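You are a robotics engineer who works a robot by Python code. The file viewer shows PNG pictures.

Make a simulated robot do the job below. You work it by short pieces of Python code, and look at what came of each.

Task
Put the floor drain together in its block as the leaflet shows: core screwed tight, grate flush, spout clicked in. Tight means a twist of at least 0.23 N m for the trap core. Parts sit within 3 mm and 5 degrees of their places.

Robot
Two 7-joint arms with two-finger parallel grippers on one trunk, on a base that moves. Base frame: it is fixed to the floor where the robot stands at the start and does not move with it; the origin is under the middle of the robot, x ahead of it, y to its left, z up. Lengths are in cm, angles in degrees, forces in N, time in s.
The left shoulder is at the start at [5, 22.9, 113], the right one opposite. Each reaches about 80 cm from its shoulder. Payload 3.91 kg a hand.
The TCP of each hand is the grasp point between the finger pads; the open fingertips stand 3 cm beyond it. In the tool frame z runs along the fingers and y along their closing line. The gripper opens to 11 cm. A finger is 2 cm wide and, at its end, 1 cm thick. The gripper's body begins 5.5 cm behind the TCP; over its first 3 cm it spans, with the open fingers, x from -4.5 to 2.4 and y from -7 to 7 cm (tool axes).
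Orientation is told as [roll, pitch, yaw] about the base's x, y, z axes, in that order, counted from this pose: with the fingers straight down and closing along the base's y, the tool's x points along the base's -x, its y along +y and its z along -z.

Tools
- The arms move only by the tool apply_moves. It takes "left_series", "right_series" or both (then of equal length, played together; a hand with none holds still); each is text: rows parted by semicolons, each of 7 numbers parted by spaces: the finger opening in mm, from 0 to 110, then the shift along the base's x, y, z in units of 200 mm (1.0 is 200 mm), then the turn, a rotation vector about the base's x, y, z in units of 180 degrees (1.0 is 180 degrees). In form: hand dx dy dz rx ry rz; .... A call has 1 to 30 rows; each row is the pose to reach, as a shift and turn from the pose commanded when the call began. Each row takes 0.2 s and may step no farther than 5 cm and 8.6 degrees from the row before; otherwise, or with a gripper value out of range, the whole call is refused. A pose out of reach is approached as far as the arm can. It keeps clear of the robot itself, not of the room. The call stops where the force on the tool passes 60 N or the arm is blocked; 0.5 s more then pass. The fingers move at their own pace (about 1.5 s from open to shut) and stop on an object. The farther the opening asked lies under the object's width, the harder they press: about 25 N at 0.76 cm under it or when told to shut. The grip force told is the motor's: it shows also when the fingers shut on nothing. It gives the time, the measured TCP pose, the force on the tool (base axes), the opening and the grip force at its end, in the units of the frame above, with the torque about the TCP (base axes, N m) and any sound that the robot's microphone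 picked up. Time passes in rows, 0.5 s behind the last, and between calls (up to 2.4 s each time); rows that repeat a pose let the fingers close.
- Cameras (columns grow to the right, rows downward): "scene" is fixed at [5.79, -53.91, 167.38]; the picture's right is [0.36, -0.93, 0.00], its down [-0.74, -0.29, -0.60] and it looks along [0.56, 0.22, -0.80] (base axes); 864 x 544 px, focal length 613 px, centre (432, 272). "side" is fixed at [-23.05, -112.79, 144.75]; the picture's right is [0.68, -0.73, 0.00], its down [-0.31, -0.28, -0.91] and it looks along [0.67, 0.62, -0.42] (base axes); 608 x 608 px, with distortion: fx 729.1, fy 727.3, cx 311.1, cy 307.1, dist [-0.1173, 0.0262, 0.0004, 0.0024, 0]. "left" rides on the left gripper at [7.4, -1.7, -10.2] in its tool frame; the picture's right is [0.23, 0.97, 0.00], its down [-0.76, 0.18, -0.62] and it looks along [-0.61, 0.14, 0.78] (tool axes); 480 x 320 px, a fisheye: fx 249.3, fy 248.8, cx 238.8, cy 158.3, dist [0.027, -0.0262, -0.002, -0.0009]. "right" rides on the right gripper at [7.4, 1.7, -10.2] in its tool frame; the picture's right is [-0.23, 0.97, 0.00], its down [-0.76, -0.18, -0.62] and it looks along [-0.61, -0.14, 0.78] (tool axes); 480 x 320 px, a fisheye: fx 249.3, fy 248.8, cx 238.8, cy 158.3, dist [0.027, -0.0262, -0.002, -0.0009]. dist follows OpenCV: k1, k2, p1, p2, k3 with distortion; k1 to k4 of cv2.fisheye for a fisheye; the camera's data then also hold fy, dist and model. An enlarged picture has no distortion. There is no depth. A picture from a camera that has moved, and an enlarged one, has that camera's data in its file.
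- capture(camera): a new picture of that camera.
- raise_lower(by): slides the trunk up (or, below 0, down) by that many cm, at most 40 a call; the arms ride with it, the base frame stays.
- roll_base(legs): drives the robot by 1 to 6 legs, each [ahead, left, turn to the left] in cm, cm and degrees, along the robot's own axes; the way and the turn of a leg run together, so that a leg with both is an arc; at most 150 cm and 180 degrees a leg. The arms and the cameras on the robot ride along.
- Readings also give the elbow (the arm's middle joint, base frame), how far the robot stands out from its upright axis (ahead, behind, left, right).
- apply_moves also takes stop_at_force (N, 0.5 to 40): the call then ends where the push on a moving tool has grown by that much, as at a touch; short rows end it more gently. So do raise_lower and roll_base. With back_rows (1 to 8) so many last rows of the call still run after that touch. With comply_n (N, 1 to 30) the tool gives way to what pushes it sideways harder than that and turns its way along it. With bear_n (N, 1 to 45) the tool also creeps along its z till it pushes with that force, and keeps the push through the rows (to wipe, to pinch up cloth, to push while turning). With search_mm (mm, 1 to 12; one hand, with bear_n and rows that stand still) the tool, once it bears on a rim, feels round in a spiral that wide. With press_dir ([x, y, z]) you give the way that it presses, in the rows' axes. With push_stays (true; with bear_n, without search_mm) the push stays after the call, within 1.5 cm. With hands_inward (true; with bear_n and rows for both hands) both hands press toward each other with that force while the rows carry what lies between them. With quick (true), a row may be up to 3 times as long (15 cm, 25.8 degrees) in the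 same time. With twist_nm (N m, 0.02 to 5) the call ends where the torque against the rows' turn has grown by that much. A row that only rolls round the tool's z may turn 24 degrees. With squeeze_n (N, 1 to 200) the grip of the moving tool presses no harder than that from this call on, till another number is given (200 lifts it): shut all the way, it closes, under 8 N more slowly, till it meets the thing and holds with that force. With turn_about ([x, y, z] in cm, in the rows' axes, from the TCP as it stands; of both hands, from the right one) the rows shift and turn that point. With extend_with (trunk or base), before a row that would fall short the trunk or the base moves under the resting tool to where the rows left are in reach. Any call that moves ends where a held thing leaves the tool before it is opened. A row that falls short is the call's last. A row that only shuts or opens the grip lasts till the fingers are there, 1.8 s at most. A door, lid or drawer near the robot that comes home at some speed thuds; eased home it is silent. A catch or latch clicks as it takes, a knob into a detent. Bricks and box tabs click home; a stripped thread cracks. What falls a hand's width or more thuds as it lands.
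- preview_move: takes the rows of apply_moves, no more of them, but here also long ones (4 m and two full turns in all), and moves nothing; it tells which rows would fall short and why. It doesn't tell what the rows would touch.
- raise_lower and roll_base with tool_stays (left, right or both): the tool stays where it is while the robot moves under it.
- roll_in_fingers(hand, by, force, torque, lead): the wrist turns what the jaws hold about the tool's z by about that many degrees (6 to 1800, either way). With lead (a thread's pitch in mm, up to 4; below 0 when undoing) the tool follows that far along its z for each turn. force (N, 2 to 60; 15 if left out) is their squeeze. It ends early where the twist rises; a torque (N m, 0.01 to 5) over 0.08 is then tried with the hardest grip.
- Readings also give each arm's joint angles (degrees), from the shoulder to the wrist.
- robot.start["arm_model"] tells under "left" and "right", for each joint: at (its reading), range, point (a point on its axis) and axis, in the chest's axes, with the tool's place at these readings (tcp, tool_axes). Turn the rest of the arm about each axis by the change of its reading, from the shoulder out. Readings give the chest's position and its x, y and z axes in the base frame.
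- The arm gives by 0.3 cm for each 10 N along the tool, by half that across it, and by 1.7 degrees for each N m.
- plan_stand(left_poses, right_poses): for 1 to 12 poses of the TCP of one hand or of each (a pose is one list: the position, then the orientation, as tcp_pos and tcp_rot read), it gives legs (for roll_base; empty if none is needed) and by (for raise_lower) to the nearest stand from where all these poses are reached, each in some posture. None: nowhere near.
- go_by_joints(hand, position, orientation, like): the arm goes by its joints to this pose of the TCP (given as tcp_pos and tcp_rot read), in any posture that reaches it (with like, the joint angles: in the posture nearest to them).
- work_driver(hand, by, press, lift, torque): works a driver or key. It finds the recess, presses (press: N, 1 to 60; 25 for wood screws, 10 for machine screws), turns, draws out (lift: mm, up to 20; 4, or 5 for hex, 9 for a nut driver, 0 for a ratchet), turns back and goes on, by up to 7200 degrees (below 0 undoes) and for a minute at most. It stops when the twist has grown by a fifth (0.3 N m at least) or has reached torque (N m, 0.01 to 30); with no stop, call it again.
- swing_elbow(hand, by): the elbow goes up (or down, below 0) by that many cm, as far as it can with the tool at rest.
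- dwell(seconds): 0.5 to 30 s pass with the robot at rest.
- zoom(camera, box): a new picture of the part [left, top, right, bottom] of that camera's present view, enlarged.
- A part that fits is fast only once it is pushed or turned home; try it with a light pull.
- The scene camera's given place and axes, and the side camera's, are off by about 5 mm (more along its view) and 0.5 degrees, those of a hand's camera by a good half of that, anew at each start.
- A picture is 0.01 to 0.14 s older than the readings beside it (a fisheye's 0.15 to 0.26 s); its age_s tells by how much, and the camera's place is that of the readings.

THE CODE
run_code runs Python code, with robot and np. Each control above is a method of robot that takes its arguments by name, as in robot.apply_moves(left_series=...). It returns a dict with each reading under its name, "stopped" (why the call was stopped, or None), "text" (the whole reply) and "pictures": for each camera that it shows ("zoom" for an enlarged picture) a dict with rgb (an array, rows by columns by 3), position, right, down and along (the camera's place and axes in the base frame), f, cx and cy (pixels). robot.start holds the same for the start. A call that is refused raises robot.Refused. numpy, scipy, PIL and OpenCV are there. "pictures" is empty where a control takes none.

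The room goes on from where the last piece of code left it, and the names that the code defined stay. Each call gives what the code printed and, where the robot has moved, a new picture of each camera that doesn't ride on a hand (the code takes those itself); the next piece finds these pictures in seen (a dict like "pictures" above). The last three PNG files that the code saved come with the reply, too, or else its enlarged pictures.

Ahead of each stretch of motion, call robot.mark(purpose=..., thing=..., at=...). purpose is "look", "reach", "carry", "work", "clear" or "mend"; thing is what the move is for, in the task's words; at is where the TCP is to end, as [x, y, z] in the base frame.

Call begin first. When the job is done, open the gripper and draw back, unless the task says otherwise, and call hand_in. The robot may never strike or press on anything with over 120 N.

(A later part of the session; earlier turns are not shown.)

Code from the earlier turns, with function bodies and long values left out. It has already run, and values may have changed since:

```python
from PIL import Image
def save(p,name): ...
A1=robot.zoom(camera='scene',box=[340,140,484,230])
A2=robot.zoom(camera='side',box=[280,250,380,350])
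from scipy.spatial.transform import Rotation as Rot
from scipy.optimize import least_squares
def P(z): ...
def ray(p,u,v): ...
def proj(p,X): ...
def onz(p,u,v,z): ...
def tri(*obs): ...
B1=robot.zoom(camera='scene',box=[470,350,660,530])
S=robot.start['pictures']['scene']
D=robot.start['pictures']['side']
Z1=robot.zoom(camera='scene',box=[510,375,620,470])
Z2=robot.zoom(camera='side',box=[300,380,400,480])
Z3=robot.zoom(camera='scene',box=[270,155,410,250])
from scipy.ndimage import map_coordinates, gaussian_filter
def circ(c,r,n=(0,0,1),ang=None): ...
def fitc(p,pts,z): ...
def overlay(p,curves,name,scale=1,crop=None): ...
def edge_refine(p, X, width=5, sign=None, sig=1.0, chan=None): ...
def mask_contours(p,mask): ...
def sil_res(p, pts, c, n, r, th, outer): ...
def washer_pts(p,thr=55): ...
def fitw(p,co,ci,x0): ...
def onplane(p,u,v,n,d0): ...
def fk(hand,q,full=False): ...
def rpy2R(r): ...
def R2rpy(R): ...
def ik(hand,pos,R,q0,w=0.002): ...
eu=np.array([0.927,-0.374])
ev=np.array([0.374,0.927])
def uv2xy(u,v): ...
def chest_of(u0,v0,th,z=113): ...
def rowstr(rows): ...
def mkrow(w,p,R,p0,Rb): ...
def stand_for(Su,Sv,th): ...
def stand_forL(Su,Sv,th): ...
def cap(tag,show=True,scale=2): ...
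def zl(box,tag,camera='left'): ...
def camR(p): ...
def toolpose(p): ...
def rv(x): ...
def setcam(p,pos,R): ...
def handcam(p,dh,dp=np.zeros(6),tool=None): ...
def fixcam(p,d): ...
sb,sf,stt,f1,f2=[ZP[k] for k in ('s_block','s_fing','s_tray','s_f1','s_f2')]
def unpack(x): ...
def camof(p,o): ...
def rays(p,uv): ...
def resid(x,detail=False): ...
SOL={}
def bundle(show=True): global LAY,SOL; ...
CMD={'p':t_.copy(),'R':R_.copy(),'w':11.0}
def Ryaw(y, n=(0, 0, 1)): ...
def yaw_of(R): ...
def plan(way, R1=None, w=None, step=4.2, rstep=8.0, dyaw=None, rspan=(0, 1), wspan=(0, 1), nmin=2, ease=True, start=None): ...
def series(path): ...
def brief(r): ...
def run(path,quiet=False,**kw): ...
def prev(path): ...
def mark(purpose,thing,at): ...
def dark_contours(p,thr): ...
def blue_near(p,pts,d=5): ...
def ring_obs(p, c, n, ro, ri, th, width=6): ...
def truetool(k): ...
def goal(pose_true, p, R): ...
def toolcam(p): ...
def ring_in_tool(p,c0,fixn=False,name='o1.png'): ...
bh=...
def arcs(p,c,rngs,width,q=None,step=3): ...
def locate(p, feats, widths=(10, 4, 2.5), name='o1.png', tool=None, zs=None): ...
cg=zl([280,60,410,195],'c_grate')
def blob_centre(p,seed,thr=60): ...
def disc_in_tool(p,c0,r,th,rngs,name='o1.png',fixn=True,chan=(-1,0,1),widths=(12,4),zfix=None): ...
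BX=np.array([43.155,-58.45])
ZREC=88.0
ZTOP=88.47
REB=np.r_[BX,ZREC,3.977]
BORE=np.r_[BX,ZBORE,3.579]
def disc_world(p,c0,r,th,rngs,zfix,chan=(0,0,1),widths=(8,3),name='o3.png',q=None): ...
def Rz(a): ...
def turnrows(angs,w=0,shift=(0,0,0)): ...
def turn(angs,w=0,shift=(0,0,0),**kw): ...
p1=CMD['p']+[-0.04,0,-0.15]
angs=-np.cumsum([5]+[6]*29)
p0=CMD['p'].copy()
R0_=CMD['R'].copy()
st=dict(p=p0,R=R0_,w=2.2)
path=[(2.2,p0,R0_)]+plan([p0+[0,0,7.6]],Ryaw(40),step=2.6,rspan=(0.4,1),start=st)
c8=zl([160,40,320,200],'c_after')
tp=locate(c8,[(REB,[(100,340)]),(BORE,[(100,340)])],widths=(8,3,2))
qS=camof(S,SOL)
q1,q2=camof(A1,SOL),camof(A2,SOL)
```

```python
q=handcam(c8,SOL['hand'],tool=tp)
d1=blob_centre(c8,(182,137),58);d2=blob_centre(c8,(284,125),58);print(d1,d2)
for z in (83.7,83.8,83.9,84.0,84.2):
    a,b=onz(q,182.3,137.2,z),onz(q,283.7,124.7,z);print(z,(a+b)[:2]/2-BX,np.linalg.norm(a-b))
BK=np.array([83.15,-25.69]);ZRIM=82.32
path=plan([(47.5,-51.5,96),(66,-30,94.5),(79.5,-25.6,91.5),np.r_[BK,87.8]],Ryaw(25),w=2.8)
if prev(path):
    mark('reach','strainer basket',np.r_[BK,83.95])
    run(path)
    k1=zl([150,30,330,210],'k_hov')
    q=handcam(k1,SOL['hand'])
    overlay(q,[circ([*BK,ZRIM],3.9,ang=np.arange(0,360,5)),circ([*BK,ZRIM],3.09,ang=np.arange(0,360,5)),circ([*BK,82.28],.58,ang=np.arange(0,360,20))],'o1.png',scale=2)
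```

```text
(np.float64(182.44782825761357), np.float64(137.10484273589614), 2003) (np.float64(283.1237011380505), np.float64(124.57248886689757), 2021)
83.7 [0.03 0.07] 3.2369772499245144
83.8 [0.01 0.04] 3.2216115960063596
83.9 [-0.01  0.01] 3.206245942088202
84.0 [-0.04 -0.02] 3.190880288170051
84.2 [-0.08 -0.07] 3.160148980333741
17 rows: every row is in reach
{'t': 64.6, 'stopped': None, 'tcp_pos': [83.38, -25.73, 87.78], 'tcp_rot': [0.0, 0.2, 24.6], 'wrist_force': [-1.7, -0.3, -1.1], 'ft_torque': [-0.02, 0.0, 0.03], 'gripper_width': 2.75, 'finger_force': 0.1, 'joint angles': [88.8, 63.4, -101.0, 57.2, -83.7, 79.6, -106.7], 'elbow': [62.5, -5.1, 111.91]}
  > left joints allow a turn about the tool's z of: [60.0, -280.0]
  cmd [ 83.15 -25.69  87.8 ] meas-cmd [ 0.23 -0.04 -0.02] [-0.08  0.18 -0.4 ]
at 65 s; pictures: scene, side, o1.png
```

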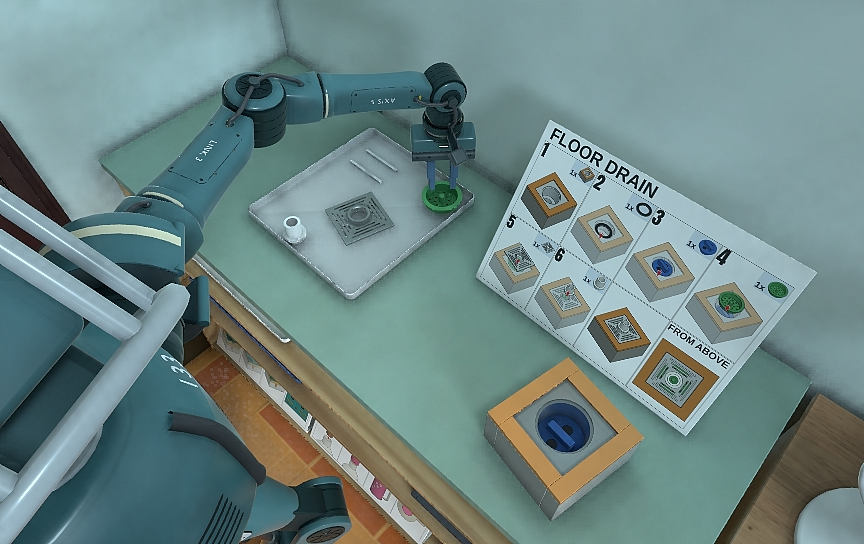

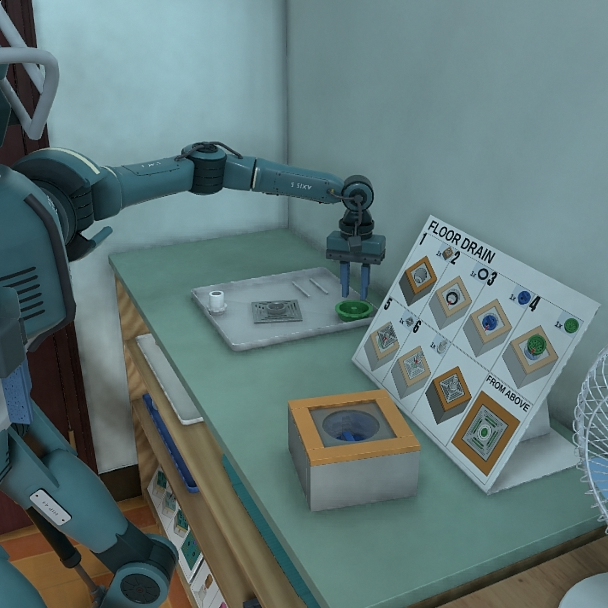

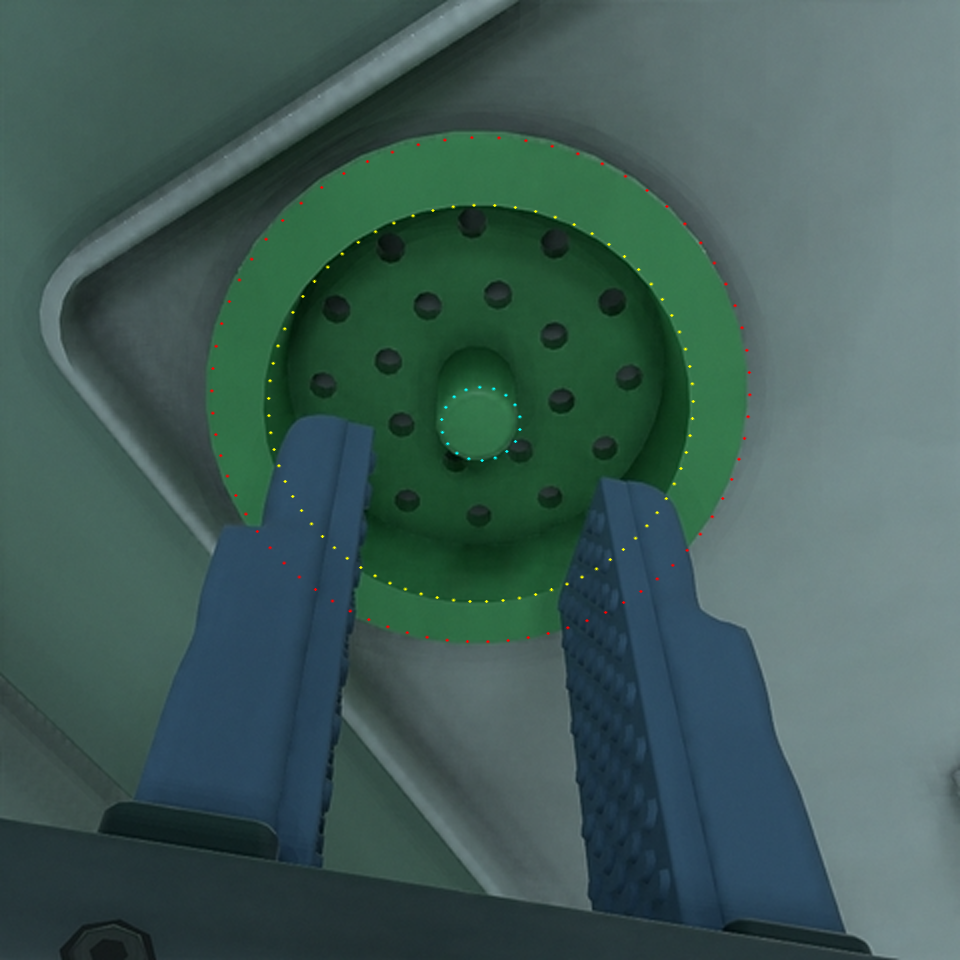

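```python
def circle_in_tool(p,c0,r,rngs,chan=None,widths=(8,3),name='o1.png',tilt=False,extra=()):
    q=toolcam(p);x=np.r_[c0,0,0.]
    for wd in widths:
        pts=[]
        for a,b in rngs:
            an=np.radians(np.arange(a,b+.1,3));X=x[:3]+r*np.c_[np.cos(an),np.sin(an),x[3]*np.cos(an)+x[4]*np.sin(an)]
            pts+=list(edge_refine(q,X,wd,chan=chan,sig=.8)[0])
        pts=np.array(pts)
        s=least_squares(lambda x:np.r_[sil_res(q,pts,x[:3],np.array([x[3],x[4],-1.]),r,0,True),x[3:]*(0.01 if tilt else 100)],x,loss='cauchy',f_scale=.015);x=s.x
    n=np.array([x[3],x[4],-1.])
    overlay(q,[circ(x[:3],rr,n,ang=np.arange(0,360,5)) for rr in (r,*extra)],name,scale=2)
    print('circle in tool',np.round(x,3).tolist(),round(float(np.median(np.abs(s.fun))),3));return x
x=circle_in_tool(k1,[.1,0,5.45],3.09,[(-100,115),(170,215)],chan=(0,1,0),extra=(3.9,))
q=toolcam(k1)
hl=np.array([(472,222),(555,243),(612,301),(629,377),(604,447),(549,496),(478,515),(407,500),(323,385),(336,309),(391,246)])/2-.25
for z in (6.9,7.1,7.2,7.3): print(fitc(q,hl,z))
t,Rt=toolpose(k1);print(t,t+Rt@x[:3])
```

```text
circle in tool [0.126, 0.069, 5.465, 0.0, 0.0] 0.006
(array([0.2 , 0.05, 6.9 ]), np.float64(4.75), 0.006)
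(array([0.12, 0.07, 7.1 ]), np.float64(4.81), 0.006)
(array([0.08, 0.08, 7.2 ]), np.float64(4.83), 0.006)
(array([0.03, 0.09, 7.3 ]), np.float64(4.86), 0.006)
[ 83.34 -25.74  87.84] [ 83.18 -25.74  82.38]
at 65 s; pictures: o1.png
```

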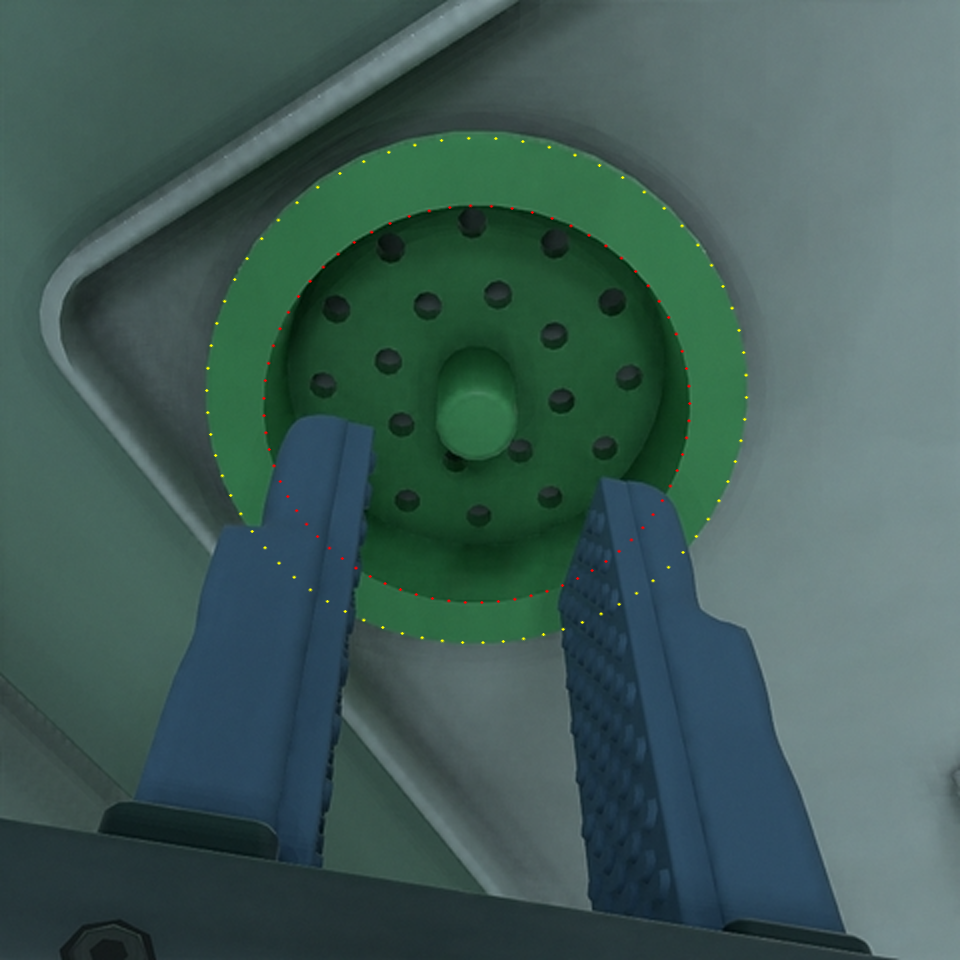

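```python
gp,gR=goal((t,Rt),t+Rt@np.array([.126,.069,3.8]),Ryaw(24.6))
path=plan([gp],gR,w=2.2,step=1.7,rspan=(0,.6))
path+=[(2.0,gp,gR),(0.4,gp,gR)]
r=run(path)
k2=zl([140,50,340,250],'k_grip')
x=circle_in_tool(k2,[0,0,1.67],3.09,[(-85,100)],chan=(0,1,0),extra=(3.9,),tilt=True)
x=circle_in_tool(k2,[0,0,1.67],3.09,[(-85,100)],chan=(0,1,0),extra=(3.9,))
```

```text
{'t': 66.7, 'stopped': None, 'tcp_pos': [83.09, -25.54, 84.06], 'tcp_rot': [0.0, -0.3, 24.7], 'wrist_force': [-0.3, 0.2, -0.1], 'ft_torque': [0.03, -0.01, -0.01], 'gripper_width': 1.07, 'finger_force': 17.2, 'joint angles': [84.0, 62.6, -101.3, 56.5, -83.3, 74.6, -106.6], 'elbow': [62.24, -5.02, 110.73]}
  > left_mean force: [0.12, -0.09, 0.22]
  > left joints allow a turn about the tool's z of: [60.0, -280.0]
  cmd [ 82.99 -25.69  84.  ] meas-cmd [0.1  0.15 0.06] [ 0.02 -0.05 -0.2 ]
circle in tool [-0.052, 0.02, 1.737, -0.009, -0.003] 0.004
circle in tool [-0.052, 0.017, 1.716, -0.0, 0.0] 0.005
at 67 s; pictures: scene, side, o1.png
```

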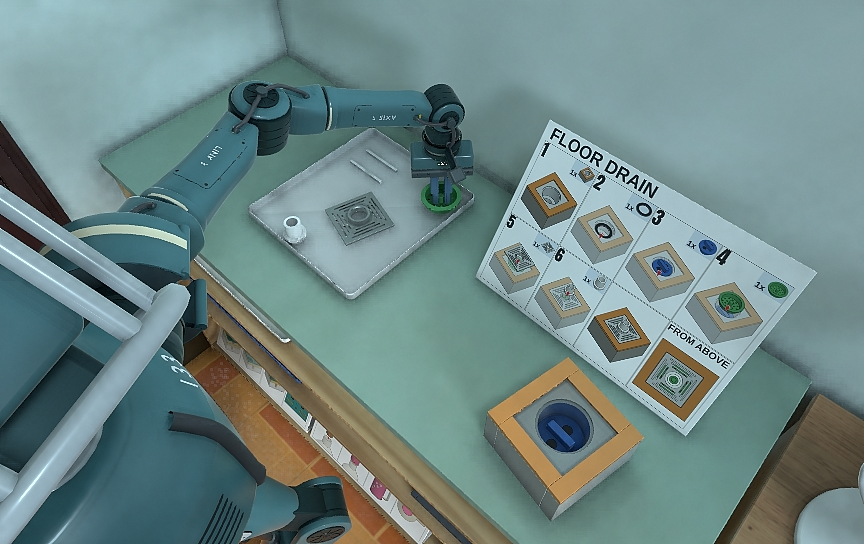

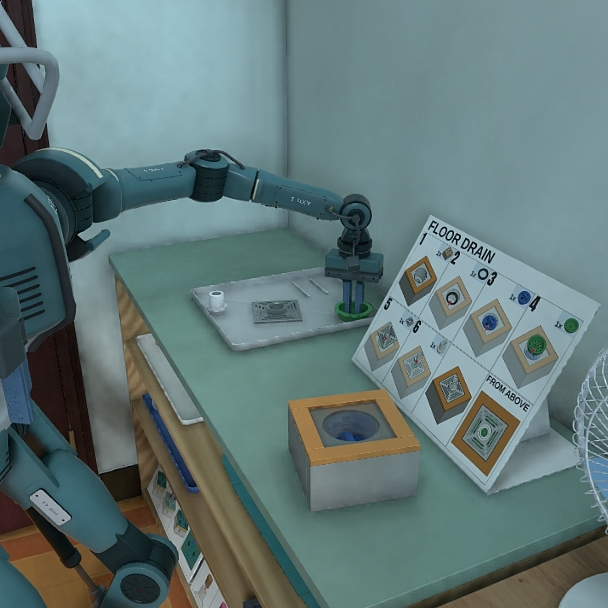

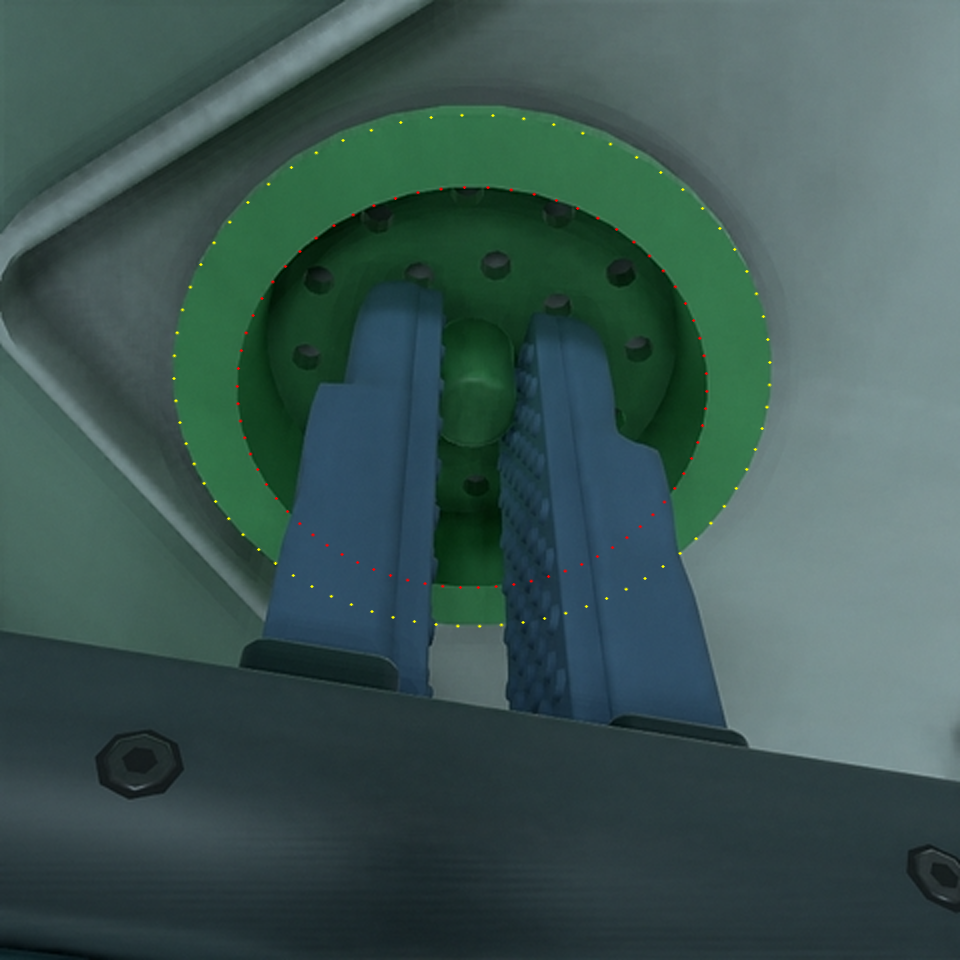

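```python
p0=CMD['p'].copy()
path=plan([p0+[0,0,2.5],p0+[-4,0,7.5],(63,-33,95.5),(46,-54.5,95.5),np.r_[BX,93.8],np.r_[BX,92.3]],Ryaw(-34),rspan=(0.05,0.92),step=4.2)
if prev(path):
    mark('carry','strainer basket',np.r_[BX,89.7])
    run(path)
    k3=zl([130,10,350,230],'k_mouth')
    tp=locate(k3,[(REB,[(95,200)]),(BORE,[(110,185)])],widths=(6,3,2),name='o2.png')
    ks=zl([300,370,400,470],'k_side','side');save(ks,'o3.png')
    x=circle_in_tool(k3,[-.05,0,1.72],3.09,[(-85,100)],chan=(0,1,0),extra=(3.9,))
```

```text
19 rows: every row is in reach
{'t': 70.9, 'stopped': None, 'tcp_pos': [43.29, -58.46, 92.26], 'tcp_rot': [0.0, 0.2, -33.9], 'wrist_force': [-0.3, 0.3, -0.3], 'ft_torque': [-0.04, 0.01, 0.01], 'gripper_width': 1.07, 'finger_force': 16.0, 'joint angles': [91.8, 12.0, -95.8, 68.8, -86.3, 85.8, -102.1], 'elbow': [52.47, -30.19, 113.38]}
  > left joints allow a turn about the tool's z of: [70.0, -270.0]
  cmd [ 43.16 -58.45  92.3 ] meas-cmd [ 0.13 -0.01 -0.04] [0.11 0.17 0.1 ]
tool [43.25, -58.402, 92.594] shift [-0.02  0.03  0.28] rpy [  0.08   0.18 -33.86] res 0.007
circle in tool [-0.048, 0.016, 1.719, -0.0, 0.0] 0.001
at 71 s; pictures: scene, side, o2.png, o3.png, o1.png
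```

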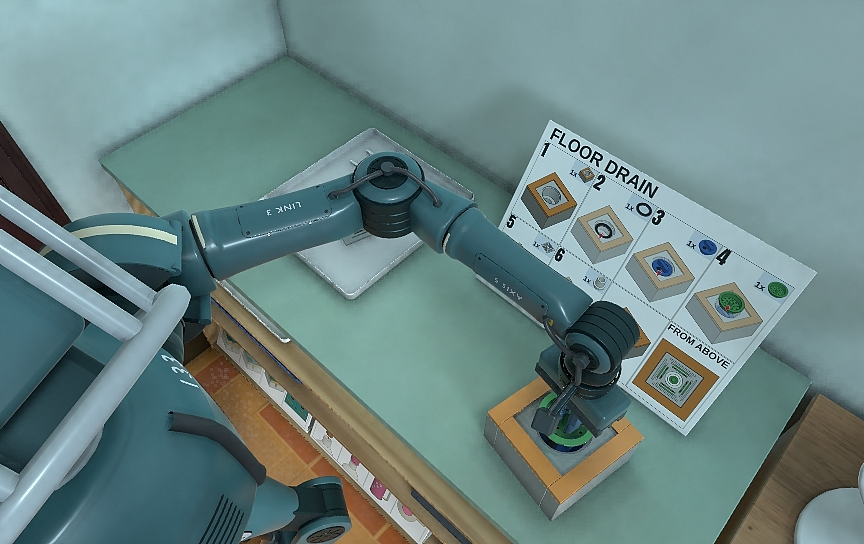

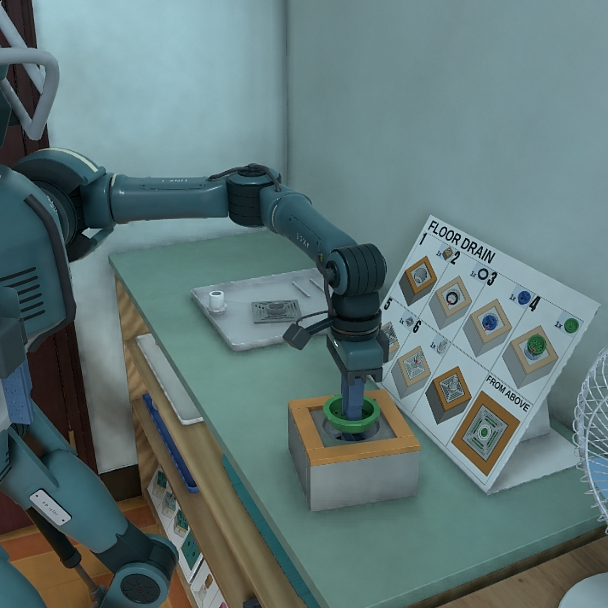

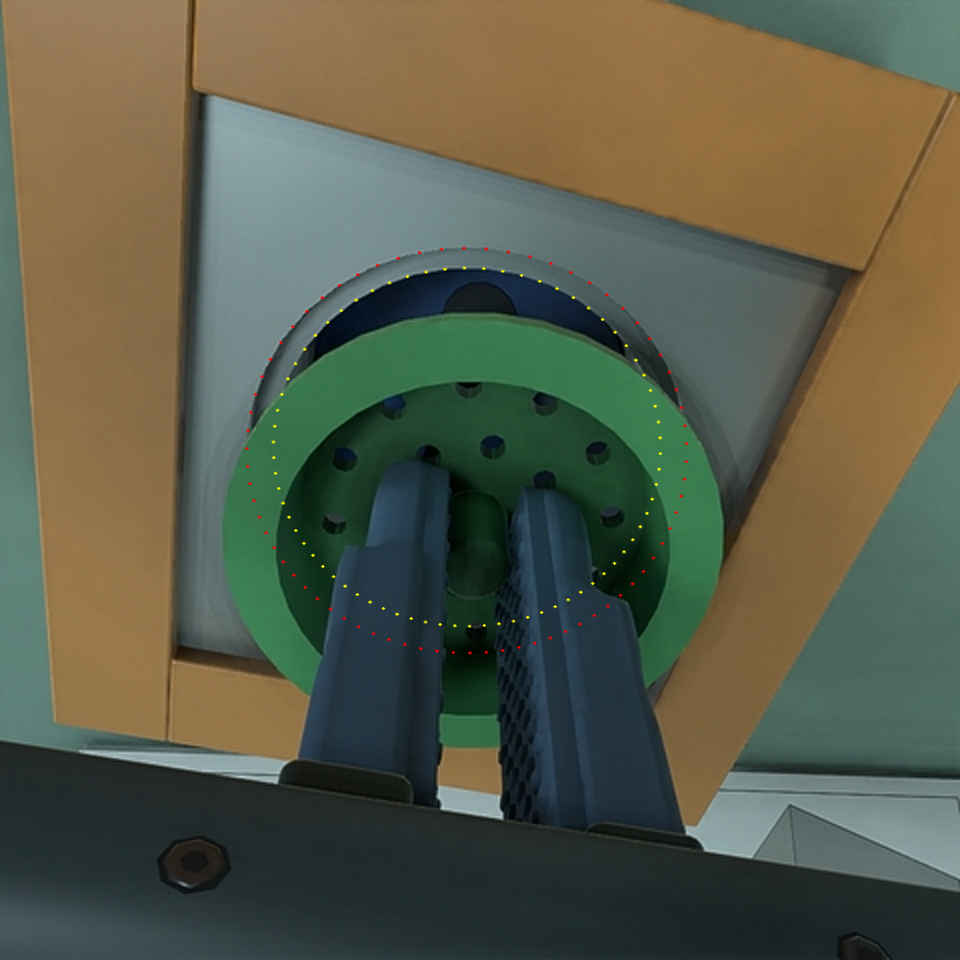

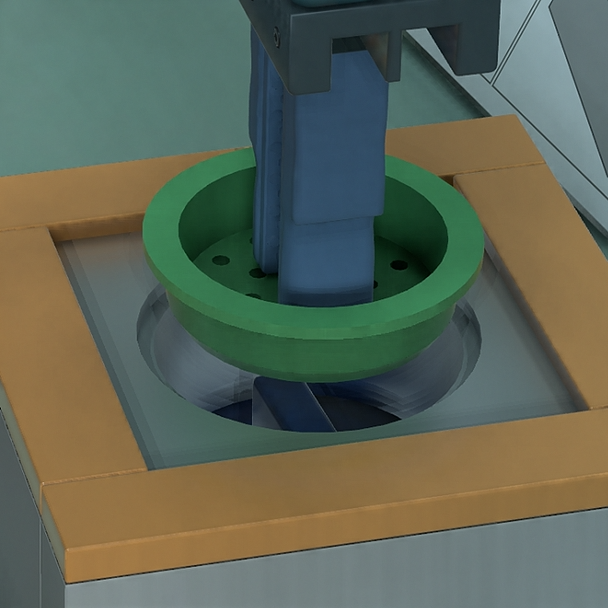

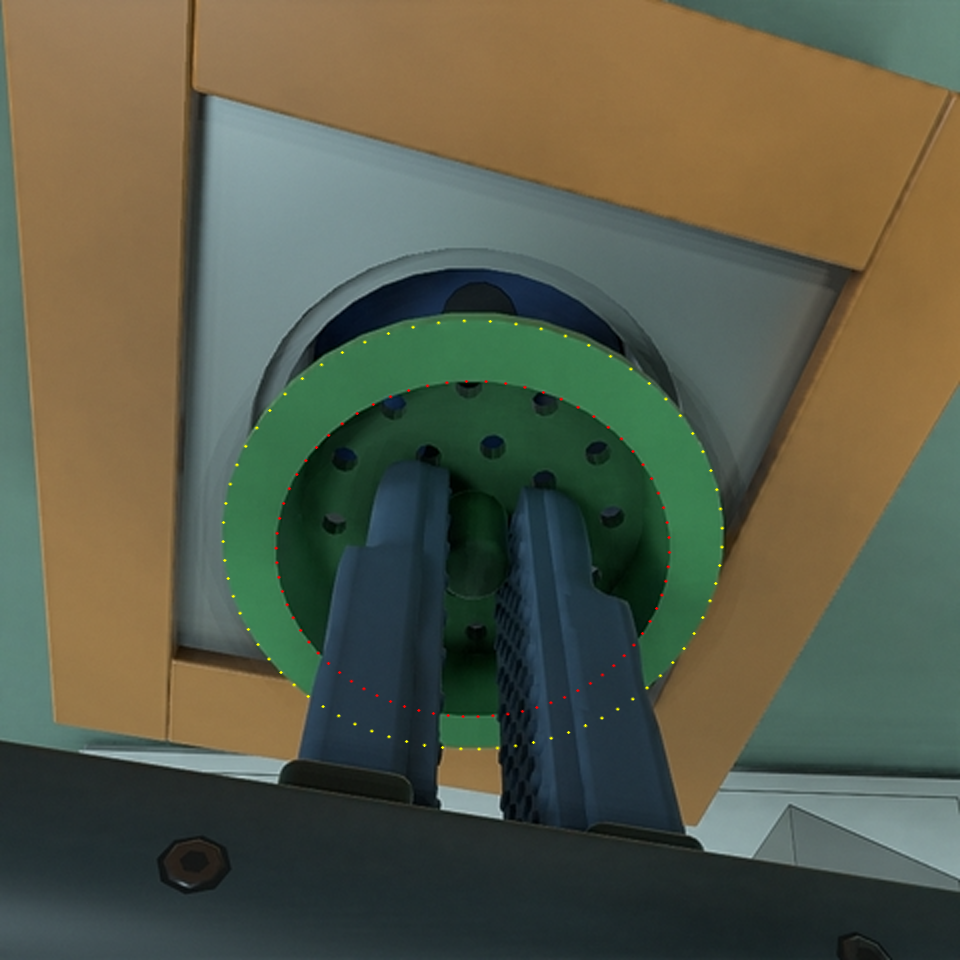

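```python
def circle_world(p,c0,r,rngs,zfix,chan=None,widths=(8,3),name='o3.png',q=None,extra=()):
    q=camof(p,SOL) if q is None else q;x=np.array(c0,float);x[2]=zfix;n=np.array([0,0,1.])
    for wd in widths:
        pts=np.vstack([edge_refine(q,circ(x,r,ang=np.arange(a,b+.1,3)),wd,chan=chan,sig=.8)[0] for a,b in rngs])
        s=least_squares(lambda y:sil_res(q,pts,np.r_[y,zfix],n,r,0,True),x[:2],loss='cauchy',f_scale=.015);x=np.r_[s.x,zfix]
    if name: overlay(q,[circ(x,rr,ang=np.arange(0,360,5)) for rr in (r,*extra)]+[circ(REB[:3],REB[3],ang=np.arange(0,360,5))],name)
    return x,float(np.median(np.abs(s.fun)))
kin=np.array([-.048,0.01,1.72])
cw=tp[0]+tp[1]@kin;print('hand:',cw,cw[:2]-BX)
o=handcam(k3,SOL['hand'],tool=tp)['position'];dr=(np.r_[BX,ZREC]-o)/np.linalg.norm(np.r_[BX,ZREC]-o)
for dz in (0,-.1,-.2,-.3):
    c_h=cw+dr*dz/dr[2]
    c_s,e=circle_world(ks,cw,3.09,[(-60,20),(75,200),(255,300)],cw[2]+dz,chan=(0,1,0),extra=(3.9,))
    print(dz,c_h[:2]-BX,c_s[:2]-BX,e)
```

```text
hand: [ 43.29 -58.42  90.87] [0.14 0.03]
0 [0.14 0.03] [-0.15 -0.19] 0.00992601207259769
-0.1 [0.19 0.02] [-0.04 -0.09] 0.011236933263673698
-0.2 [ 0.23 -0.  ] [0.08 0.01] 0.012038555739891876
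-0.3 [ 0.28 -0.02] [0.2  0.11] 0.011079689466499953
at 71 s; pictures: o3.png
```

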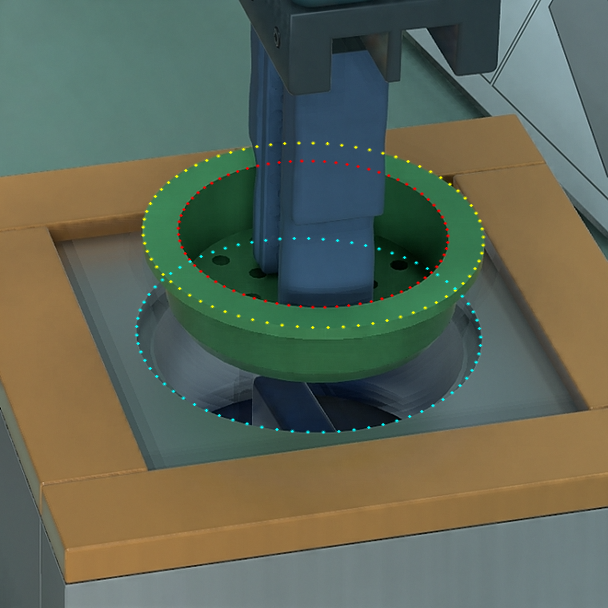

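```python
p0=CMD['p'].copy()+[-0.15,-0.03,0];Rk=CMD['R'].copy()
zs=[-0.2,-0.6,-1.05,-1.5,-1.85,-2.1,-2.25,-2.38,-2.5,-2.6,-2.7,-2.8,-2.9,-3.0]
r=run([(CMD['w'],p0+[0,0,z],Rk) for z in zs],stop_at_force=3.5);CMD['R']=Rk
k4=zl([130,30,350,250],'k_down');Image.fromarray(k4['rgb']).resize((960,960),Image.LANCZOS).save('o1.png')
ks=zl([305,380,400,470],'k_side','side');save(ks,'o2.png')
```

```text
{'t': 74.5, 'stopped': "stopped in row 14 (left hand): the force on the tool changed by as much as was asked; the commanded pose now lies on the row's line, as far along as the tool got", 'tcp_pos': [43.21, -58.38, 89.39], 'tcp_rot': [0.0, 0.2, -33.9], 'wrist_force': [-1.1, -0.4, -0.8], 'ft_torque': [-0.01, -0.01, -0.01], 'gripper_width': 1.07, 'finger_force': 16.7, 'joint angles': [89.3, 11.6, -97.0, 68.1, -87.9, 83.3, -102.1], 'elbow': [52.57, -30.17, 111.94]}
  > left joints allow a turn about the tool's z of: [70.0, -270.0]
  > stopped in row 14 (left hand): the force on the tool changed by as much as was asked; the commanded pose now lies on the row's line, as far along as the tool got
  cmd [ 43.21 -58.38  89.39] meas-cmd [0. 0. 0.] [0. 0. 0.]
at 74 s; pictures: scene, side, o1.png, o2.png
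```

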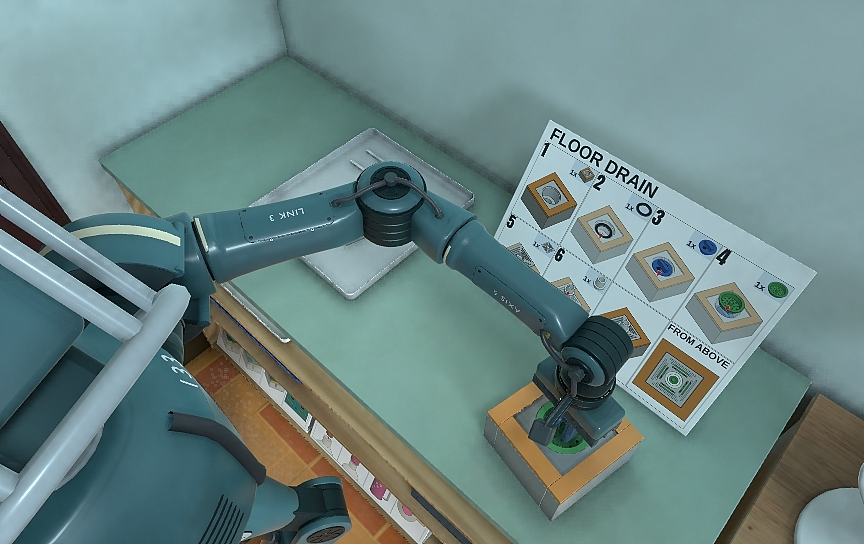

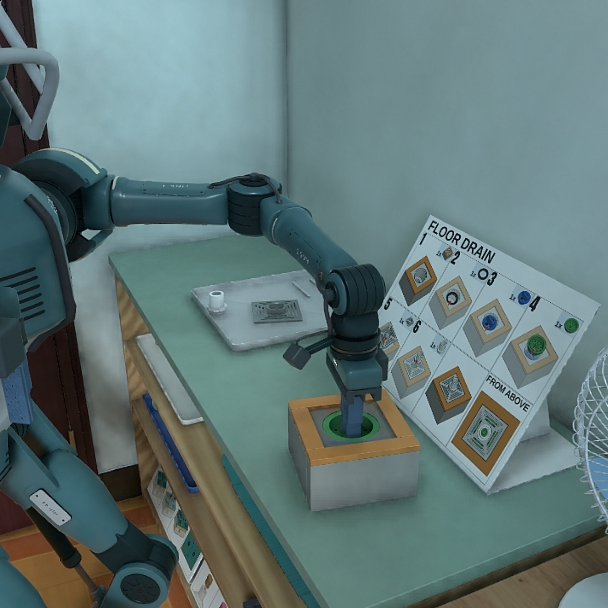

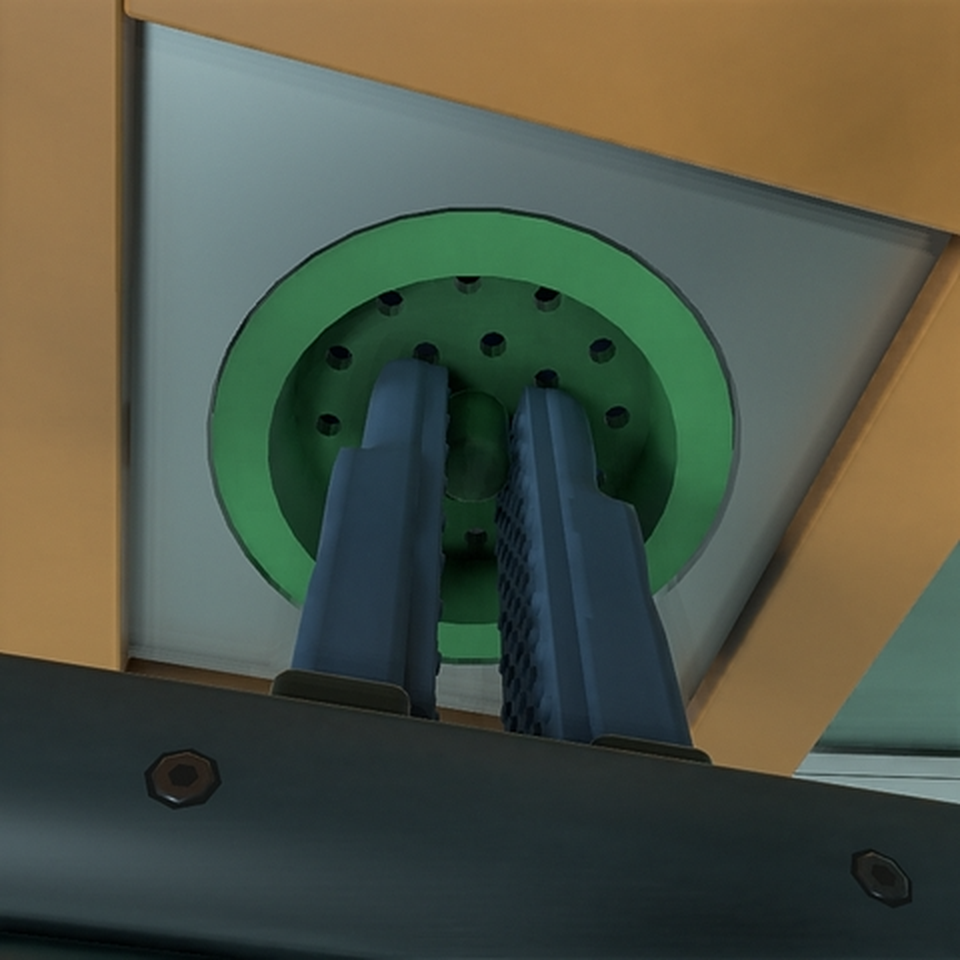

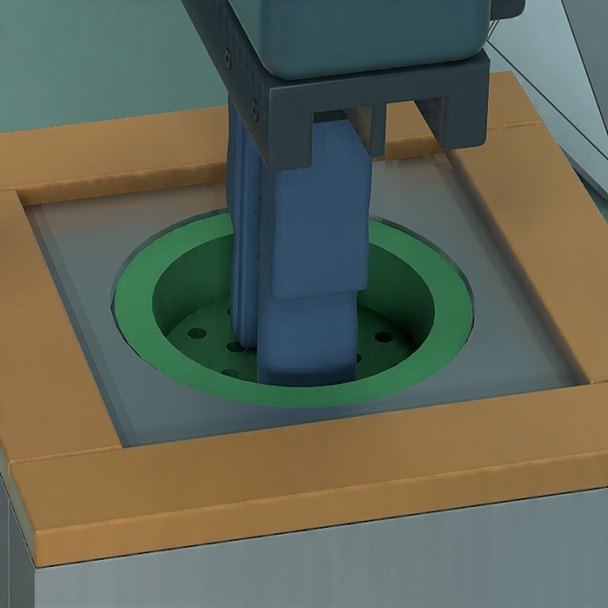

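```python
G=np.array([SOL['Xg'+k] for k in '1234']);GC=G.mean(0);print(GC)
qg=camof(cg,SOL);qz=camof(Z3,SOL)
for z in (81.8,81.9,82.0,82.1):
    print(fitc(qz,[(476,336),(538,287),(604,334),(540,385)],z),fitc(qg,np.array([(234,655),(390,521),(500,600),(335,730),(280,565)])/2,z),fitc(qg,np.array([(257,655),(388,541),(478,605),(335,716)])/2,z))
p0=CMD['p'].copy();R0_=CMD['R'].copy()
mark('clear','strainer basket',[p0[0],p0[1],94])
st=dict(p=p0,R=R0_,w=2.2)
path=[(2.2,p0,R0_)]+plan([p0+[0,0,3.0],p0+[1.5,2.5,5.3],(60,-33,94),(71.8,-15.3,90.5),np.r_[GC[:2],87.5]],Ryaw(50.3),w=6.0,rspan=(0.08,0.95),wspan=(0.3,0.8),start=st)
pa,pb=path[:4],path[4:]
print([p for w,p,R in path[:6]])
if prev(path):
    mark('reach','grate',np.r_[GC[:2],83.95])
    run(path)
    g1=zl([120,10,360,250],'g_hov')
    q=handcam(g1,SOL['hand'])
    overlay(q,[circ([*GC[:2],81.95],2.15,ang=np.arange(0,360,5)),G],'o1.png',scale=2)
```

```text
[ 73.64 -12.53  80.73]
(array([ 73.59, -12.57,  81.8 ]), np.float64(4.3), 0.041) (array([ 73.69, -12.51,  81.8 ]), np.float64(4.17), 0.01) (array([ 73.66, -12.54,  81.8 ]), np.float64(3.48), 0.003)
(array([ 73.51, -12.62,  81.9 ]), np.float64(4.29), 0.04) (array([ 73.76, -12.45,  81.9 ]), np.float64(4.14), 0.01) (array([ 73.73, -12.48,  81.9 ]), np.float64(3.46), 0.003)
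(array([ 73.43, -12.67,  82.  ]), np.float64(4.29), 0.04) (array([ 73.84, -12.4 ,  82.  ]), np.float64(4.12), 0.01) (array([ 73.81, -12.43,  82.  ]), np.float64(3.44), 0.003)
(array([ 73.35, -12.72,  82.1 ]), np.float64(4.28), 0.04) (array([ 73.91, -12.35,  82.1 ]), np.float64(4.1), 0.009) (array([ 73.88, -12.38,  82.1 ]), np.float64(3.42), 0.003)
[array([ 43.21, -58.38,  89.39]), array([ 43.21, -58.38,  91.13]), array([ 43.7 , -57.55,  93.83]), array([ 45.64, -54.39,  94.69]), array([ 47.65, -51.3 ,  94.65]), array([ 49.81, -48.04,  94.59])]
18 rows: every row is in reach
{'t': 78.8, 'stopped': None, 'tcp_pos': [73.71, -12.55, 87.49], 'tcp_rot': [0.0, 0.4, 50.0], 'wrist_force': [-0.7, 0.1, -0.3], 'ft_torque': [0.02, 0.0, 0.01], 'gripper_width': 6.04, 'finger_force': 0.2, 'joint angles': [86.7, 95.6, -98.0, 97.6, -90.8, 78.6, -72.7], 'elbow': [56.35, 11.45, 112.45]}
  > left joints allow a turn about the tool's z of: [100.0, -240.0]
  cmd [ 73.64 -12.53  87.5 ] meas-cmd [ 0.07 -0.02 -0.01] [-0.31  0.26 -0.3 ]
at 79 s; pictures: scene, side, o1.png
```

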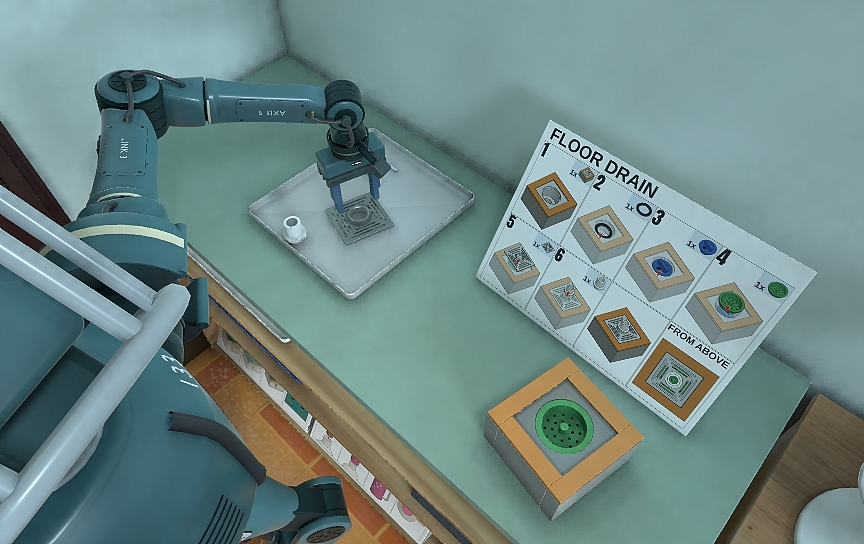

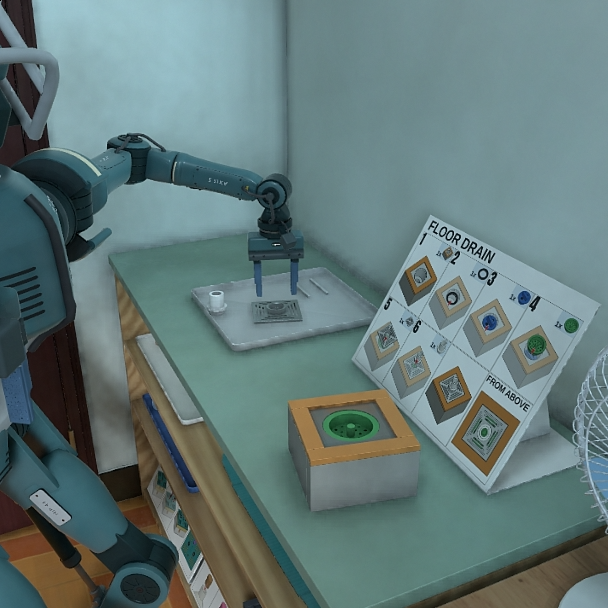

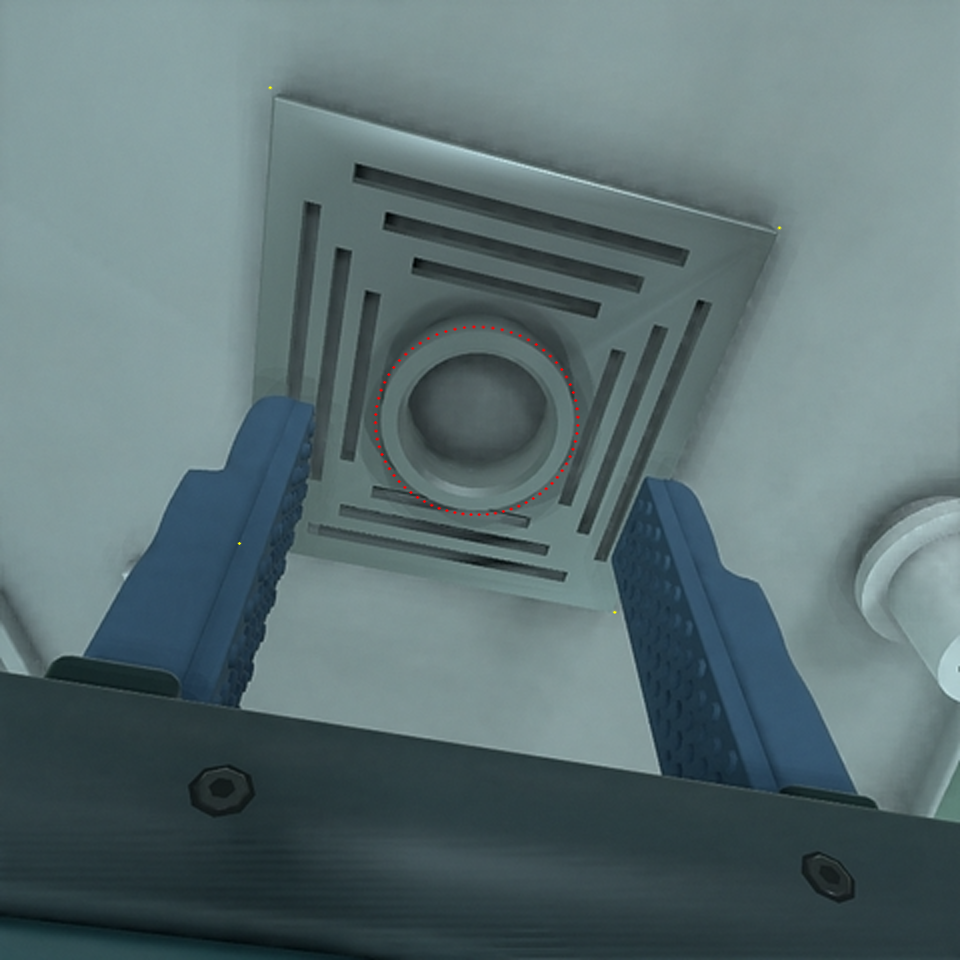

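```python
q=toolcam(g1)
for uv in [(355,164),(353,181),(688,249),(684,266),(386,213),(384,229),(644,277),(415,257),(412,273),(600,303),(305,201),(321,205),(711,303),(606,562),(567,571),(565,581),(275,98),(776,233)]:
    print(uv,onz(q,uv[0]/2-.25,uv[1]/2-.25,6.75)[:2],end='; ')
def slot_edges(sh):
    d=sh[:3];l=sh[3:6];w=sh[6];E=[]
    for k in range(4):
        Rk=Rot.from_euler('z',90*k,degrees=True).as_matrix()
        for i in range(3):
            for s in (-1,1):
                E.append((Rk@[d[i]+s*w/2,-l[i]+.15,0],Rk@[d[i]+s*w/2,l[i]-.15,0],s,k,i))
    return E
def gr_T(x): return Rot.from_euler('xyz',[x[4],x[5],x[3]],degrees=True).as_matrix(),np.array(x[:3])
def line_res(q,pts,A,B):
    o=np.array(q['position']);nrm=np.cross(A-o,B-o);nrm/=np.linalg.norm(nrm)
    return (rays(q,pts)@nrm)*np.linalg.norm((A+B)/2-o)
def fit_grate(p,x0,sh,q=None,free_shape=False,tilt=True,widths=(5,2.5,2),name='o1.png',zfix=None,skip=()):
    q=toolcam(p) if q is None else q;x=np.array(x0,float);sh=np.array(sh,float);H_,W_=P(p)['rgb'].shape[:2]
    for wd in widths:
        R,t=gr_T(x);ob=[]
        for j,(A,B,s,k,i) in enumerate(slot_edges(sh)):
            if k in skip: continue
            X=np.linspace(R@A+t,R@B+t,14);uv=proj(q,X)
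            # expected sign: dark inside the slot
            inw=proj(q,X+R@(Rot.from_euler('z',90*k,degrees=True).as_matrix()@[-s*.05,0,0]))-uv
            tg=uv[-1]-uv[0];nn=np.array([tg[1],-tg[0]]);sg=-np.sign(inw[7]@nn)
            pts,_,st=edge_refine(q,X,wd,sign=sg,sig=.7)
            ok=(pts[:,0]>3)&(pts[:,0]<W_-4)&(pts[:,1]>3)&(pts[:,1]<H_-4)&(st>3);pts=pts[ok]
            if len(pts): pts=pts[~blue_near(p,pts,3)]
            if len(pts): ob.append((j,pts))
        def f(y):
            R,t=gr_T(y[:6]);s_=np.r_[y[6:9],sh[3:6],y[9]] if free_shape else sh;E=slot_edges(s_)
            return np.r_[np.concatenate([line_res(q,pts,R@E[j][0]+t,R@E[j][1]+t) for j,pts in ob]),y[4:6]*(1e-4 if tilt else 10),0 if zfix is None else (y[2]-zfix)*10]
        s=least_squares(f,np.r_[x,sh[:3],sh[6]] if free_shape else x,loss='cauchy',f_scale=.012);x=s.x[:6]
        if free_shape: sh=np.r_[s.x[6:9],sh[3:6],s.x[9]]
    R,t=gr_T(x);hs=GH
    sq=np.vstack([np.linspace(a,b,30) for a,b in zip([(hs,hs,0),(-hs,hs,0),(-hs,-hs,0),(hs,-hs,0)],[(-hs,hs,0),(-hs,-hs,0),(hs,-hs,0),(hs,hs,0)])])@R.T+t
    overlay(q,[np.vstack([np.linspace(R@A+t,R@B+t,10) for A,B,*_ in slot_edges(sh)]),sq],name,scale=2 if W_<500 else 1)
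    print('grate',np.round(x,3).tolist(),'shape',np.round(sh,3).tolist(),round(float(np.median(np.abs(s.fun))),4),len(s.fun));return x,sh
GH=4.95
```

```text
(355, 164) [ 4.11 -3.22]; (353, 181) [ 3.82 -3.21]; (688, 249) [4.15 3.45]; (684, 266) [3.83 3.5 ]; (386, 213) [ 3.41 -2.52]; (384, 229) [ 3.12 -2.51]; (644, 277) [3.44 2.79]; (415, 257) [ 2.75 -1.82]; (412, 273) [ 2.43 -1.82]; (600, 303) [2.74 2.09]; (305, 201) [ 3.26 -4.06]; (321, 205) [ 3.26 -3.76]; (711, 303) [3.27 4.33]; (606, 562) [-3.48  4.39]; (567, 571) [-3.98  3.49]; (565, 581) [-4.3   3.54]; (275, 98) [ 4.82 -4.76]; (776, 233) [4.82 5.02];
at 79 s; pictures: none, as the robot has not moved
```

```python
GH=4.9
xg,GSH=fit_grate(g1,[-.08,.13,6.75,0.2,0,0],[4.05,3.35,2.66,3.35,2.65,1.95,.31],free_shape=True,zfix=6.75)
# recess: orange tiles' inner edge
def orange(p):
    im=P(p)['rgb'].astype(float);return im[...,0]-im[...,2]
def recess_obs(p,q,cx,th,h,wd):
    out=[];o=q['position'];H_,W_=P(p)['rgb'].shape[:2]
    im=gaussian_filter(P(p)['rgb'].astype(float),(1.5,1.5,0));om=(im[...,0]-im[...,2])>12
    for k in range(4):
        Rk=Rz(th+90*k);nrm=Rk@[1,0,0];near=(o-np.r_[cx,0])@nrm>h[k%2]
        z=ZTOP-.04 if near else ZREC
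        X=np.array([np.r_[cx,z]+Rk@[h[k%2],s,0] for s in np.linspace(-4.4,4.4,30)])
        uv=proj(q,X);uo=proj(q,X+nrm*0.7+[0,0,ZTOP-z]);ui=proj(q,X-nrm*0.35)
        ins=lambda a:(a[:,0]>4)&(a[:,0]<W_-5)&(a[:,1]>4)&(a[:,1]<H_-5)
        ok=ins(uv)&ins(uo)&ins(ui)
        if ok.sum()<3: continue
        pts,_,st=edge_refine(q,X,wd,chan=(1,0,-1),sig=.8)
        g=lambda a:om[np.clip(a[:,1].astype(int),0,H_-1),np.clip(a[:,0].astype(int),0,W_-1)]
        ok&=g(uo)&~g(ui)&~blue_near(p,np.clip(pts,0,[W_-1,H_-1]),4)
        if ok.sum()>=4: out.append((k,near,z,pts[ok]))
    return out
for nm,p,q in [('Z1',Z1,camof(Z1,SOL)),('B1',B1,camof(B1,SOL)),('Z2',Z2,camof(Z2,SOL)),('sb',sb,camof(sb,SOL)),('bh',bh,camof(bh,SOL))]:
    ob=recess_obs(p,q,BX,-34.1,[5.03,5.03],6 if nm in('Z1','Z2') else 3.5)
    for k,near,z,pts in ob:
        X=np.array([onz(q,*u,z) for u in pts])-np.r_[BX,z];L=X@Rz(-34.1+90*k);a=np.polyfit(L[:,1],L[:,0],1)
        print(nm,k,'near' if near else 'far',len(pts),'h',round(a[1],3),'ang',round(-34.1-np.degrees(a[0]),2),'sd',round(np.std(L[:,0]-np.polyval(a,L[:,1])),3))
```

```text
grate [-0.095, 0.134, 6.75, -0.041, 0.058, -0.339] shape [4.06, 3.366, 2.674, 3.35, 2.65, 1.95, 0.33] 0.0093 321
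Z1 0 far 30 h 5.057 ang -34.04 sd 0.003
Z1 1 far 30 h 5.06 ang -34.06 sd 0.003
Z1 2 near 26 h 5.063 ang -34.01 sd 0.003
Z1 3 near 23 h 5.068 ang -33.99 sd 0.003
B1 0 far 30 h 5.063 ang -34.04 sd 0.006
B1 1 far 30 h 5.096 ang -33.9 sd 0.015
B1 2 near 30 h 5.061 ang -33.98 sd 0.004
B1 3 near 30 h 5.057 ang -34.02 sd 0.005
Z2 0 far 27 h 5.062 ang -34.04 sd 0.005
Z2 2 near 26 h 5.076 ang -33.96 sd 0.003
Z2 3 near 30 h 5.035 ang -33.93 sd 0.007
sb 0 far 30 h 5.061 ang -34.05 sd 0.016
sb 1 far 30 h 5.113 ang -33.97 sd 0.015
sb 2 near 30 h 5.044 ang -33.99 sd 0.01
sb 3 far 30 h 5.088 ang -34.1 sd 0.01
bh 0 far 5 h 5.656 ang -42.34 sd 0.062
bh 1 far 26 h 5.101 ang -32.97 sd 0.071
bh 2 near 30 h 5.061 ang -33.94 sd 0.005
bh 3 far 30 h 5.154 ang -33.98 sd 0.02
at 79 s; pictures: o1.png
```

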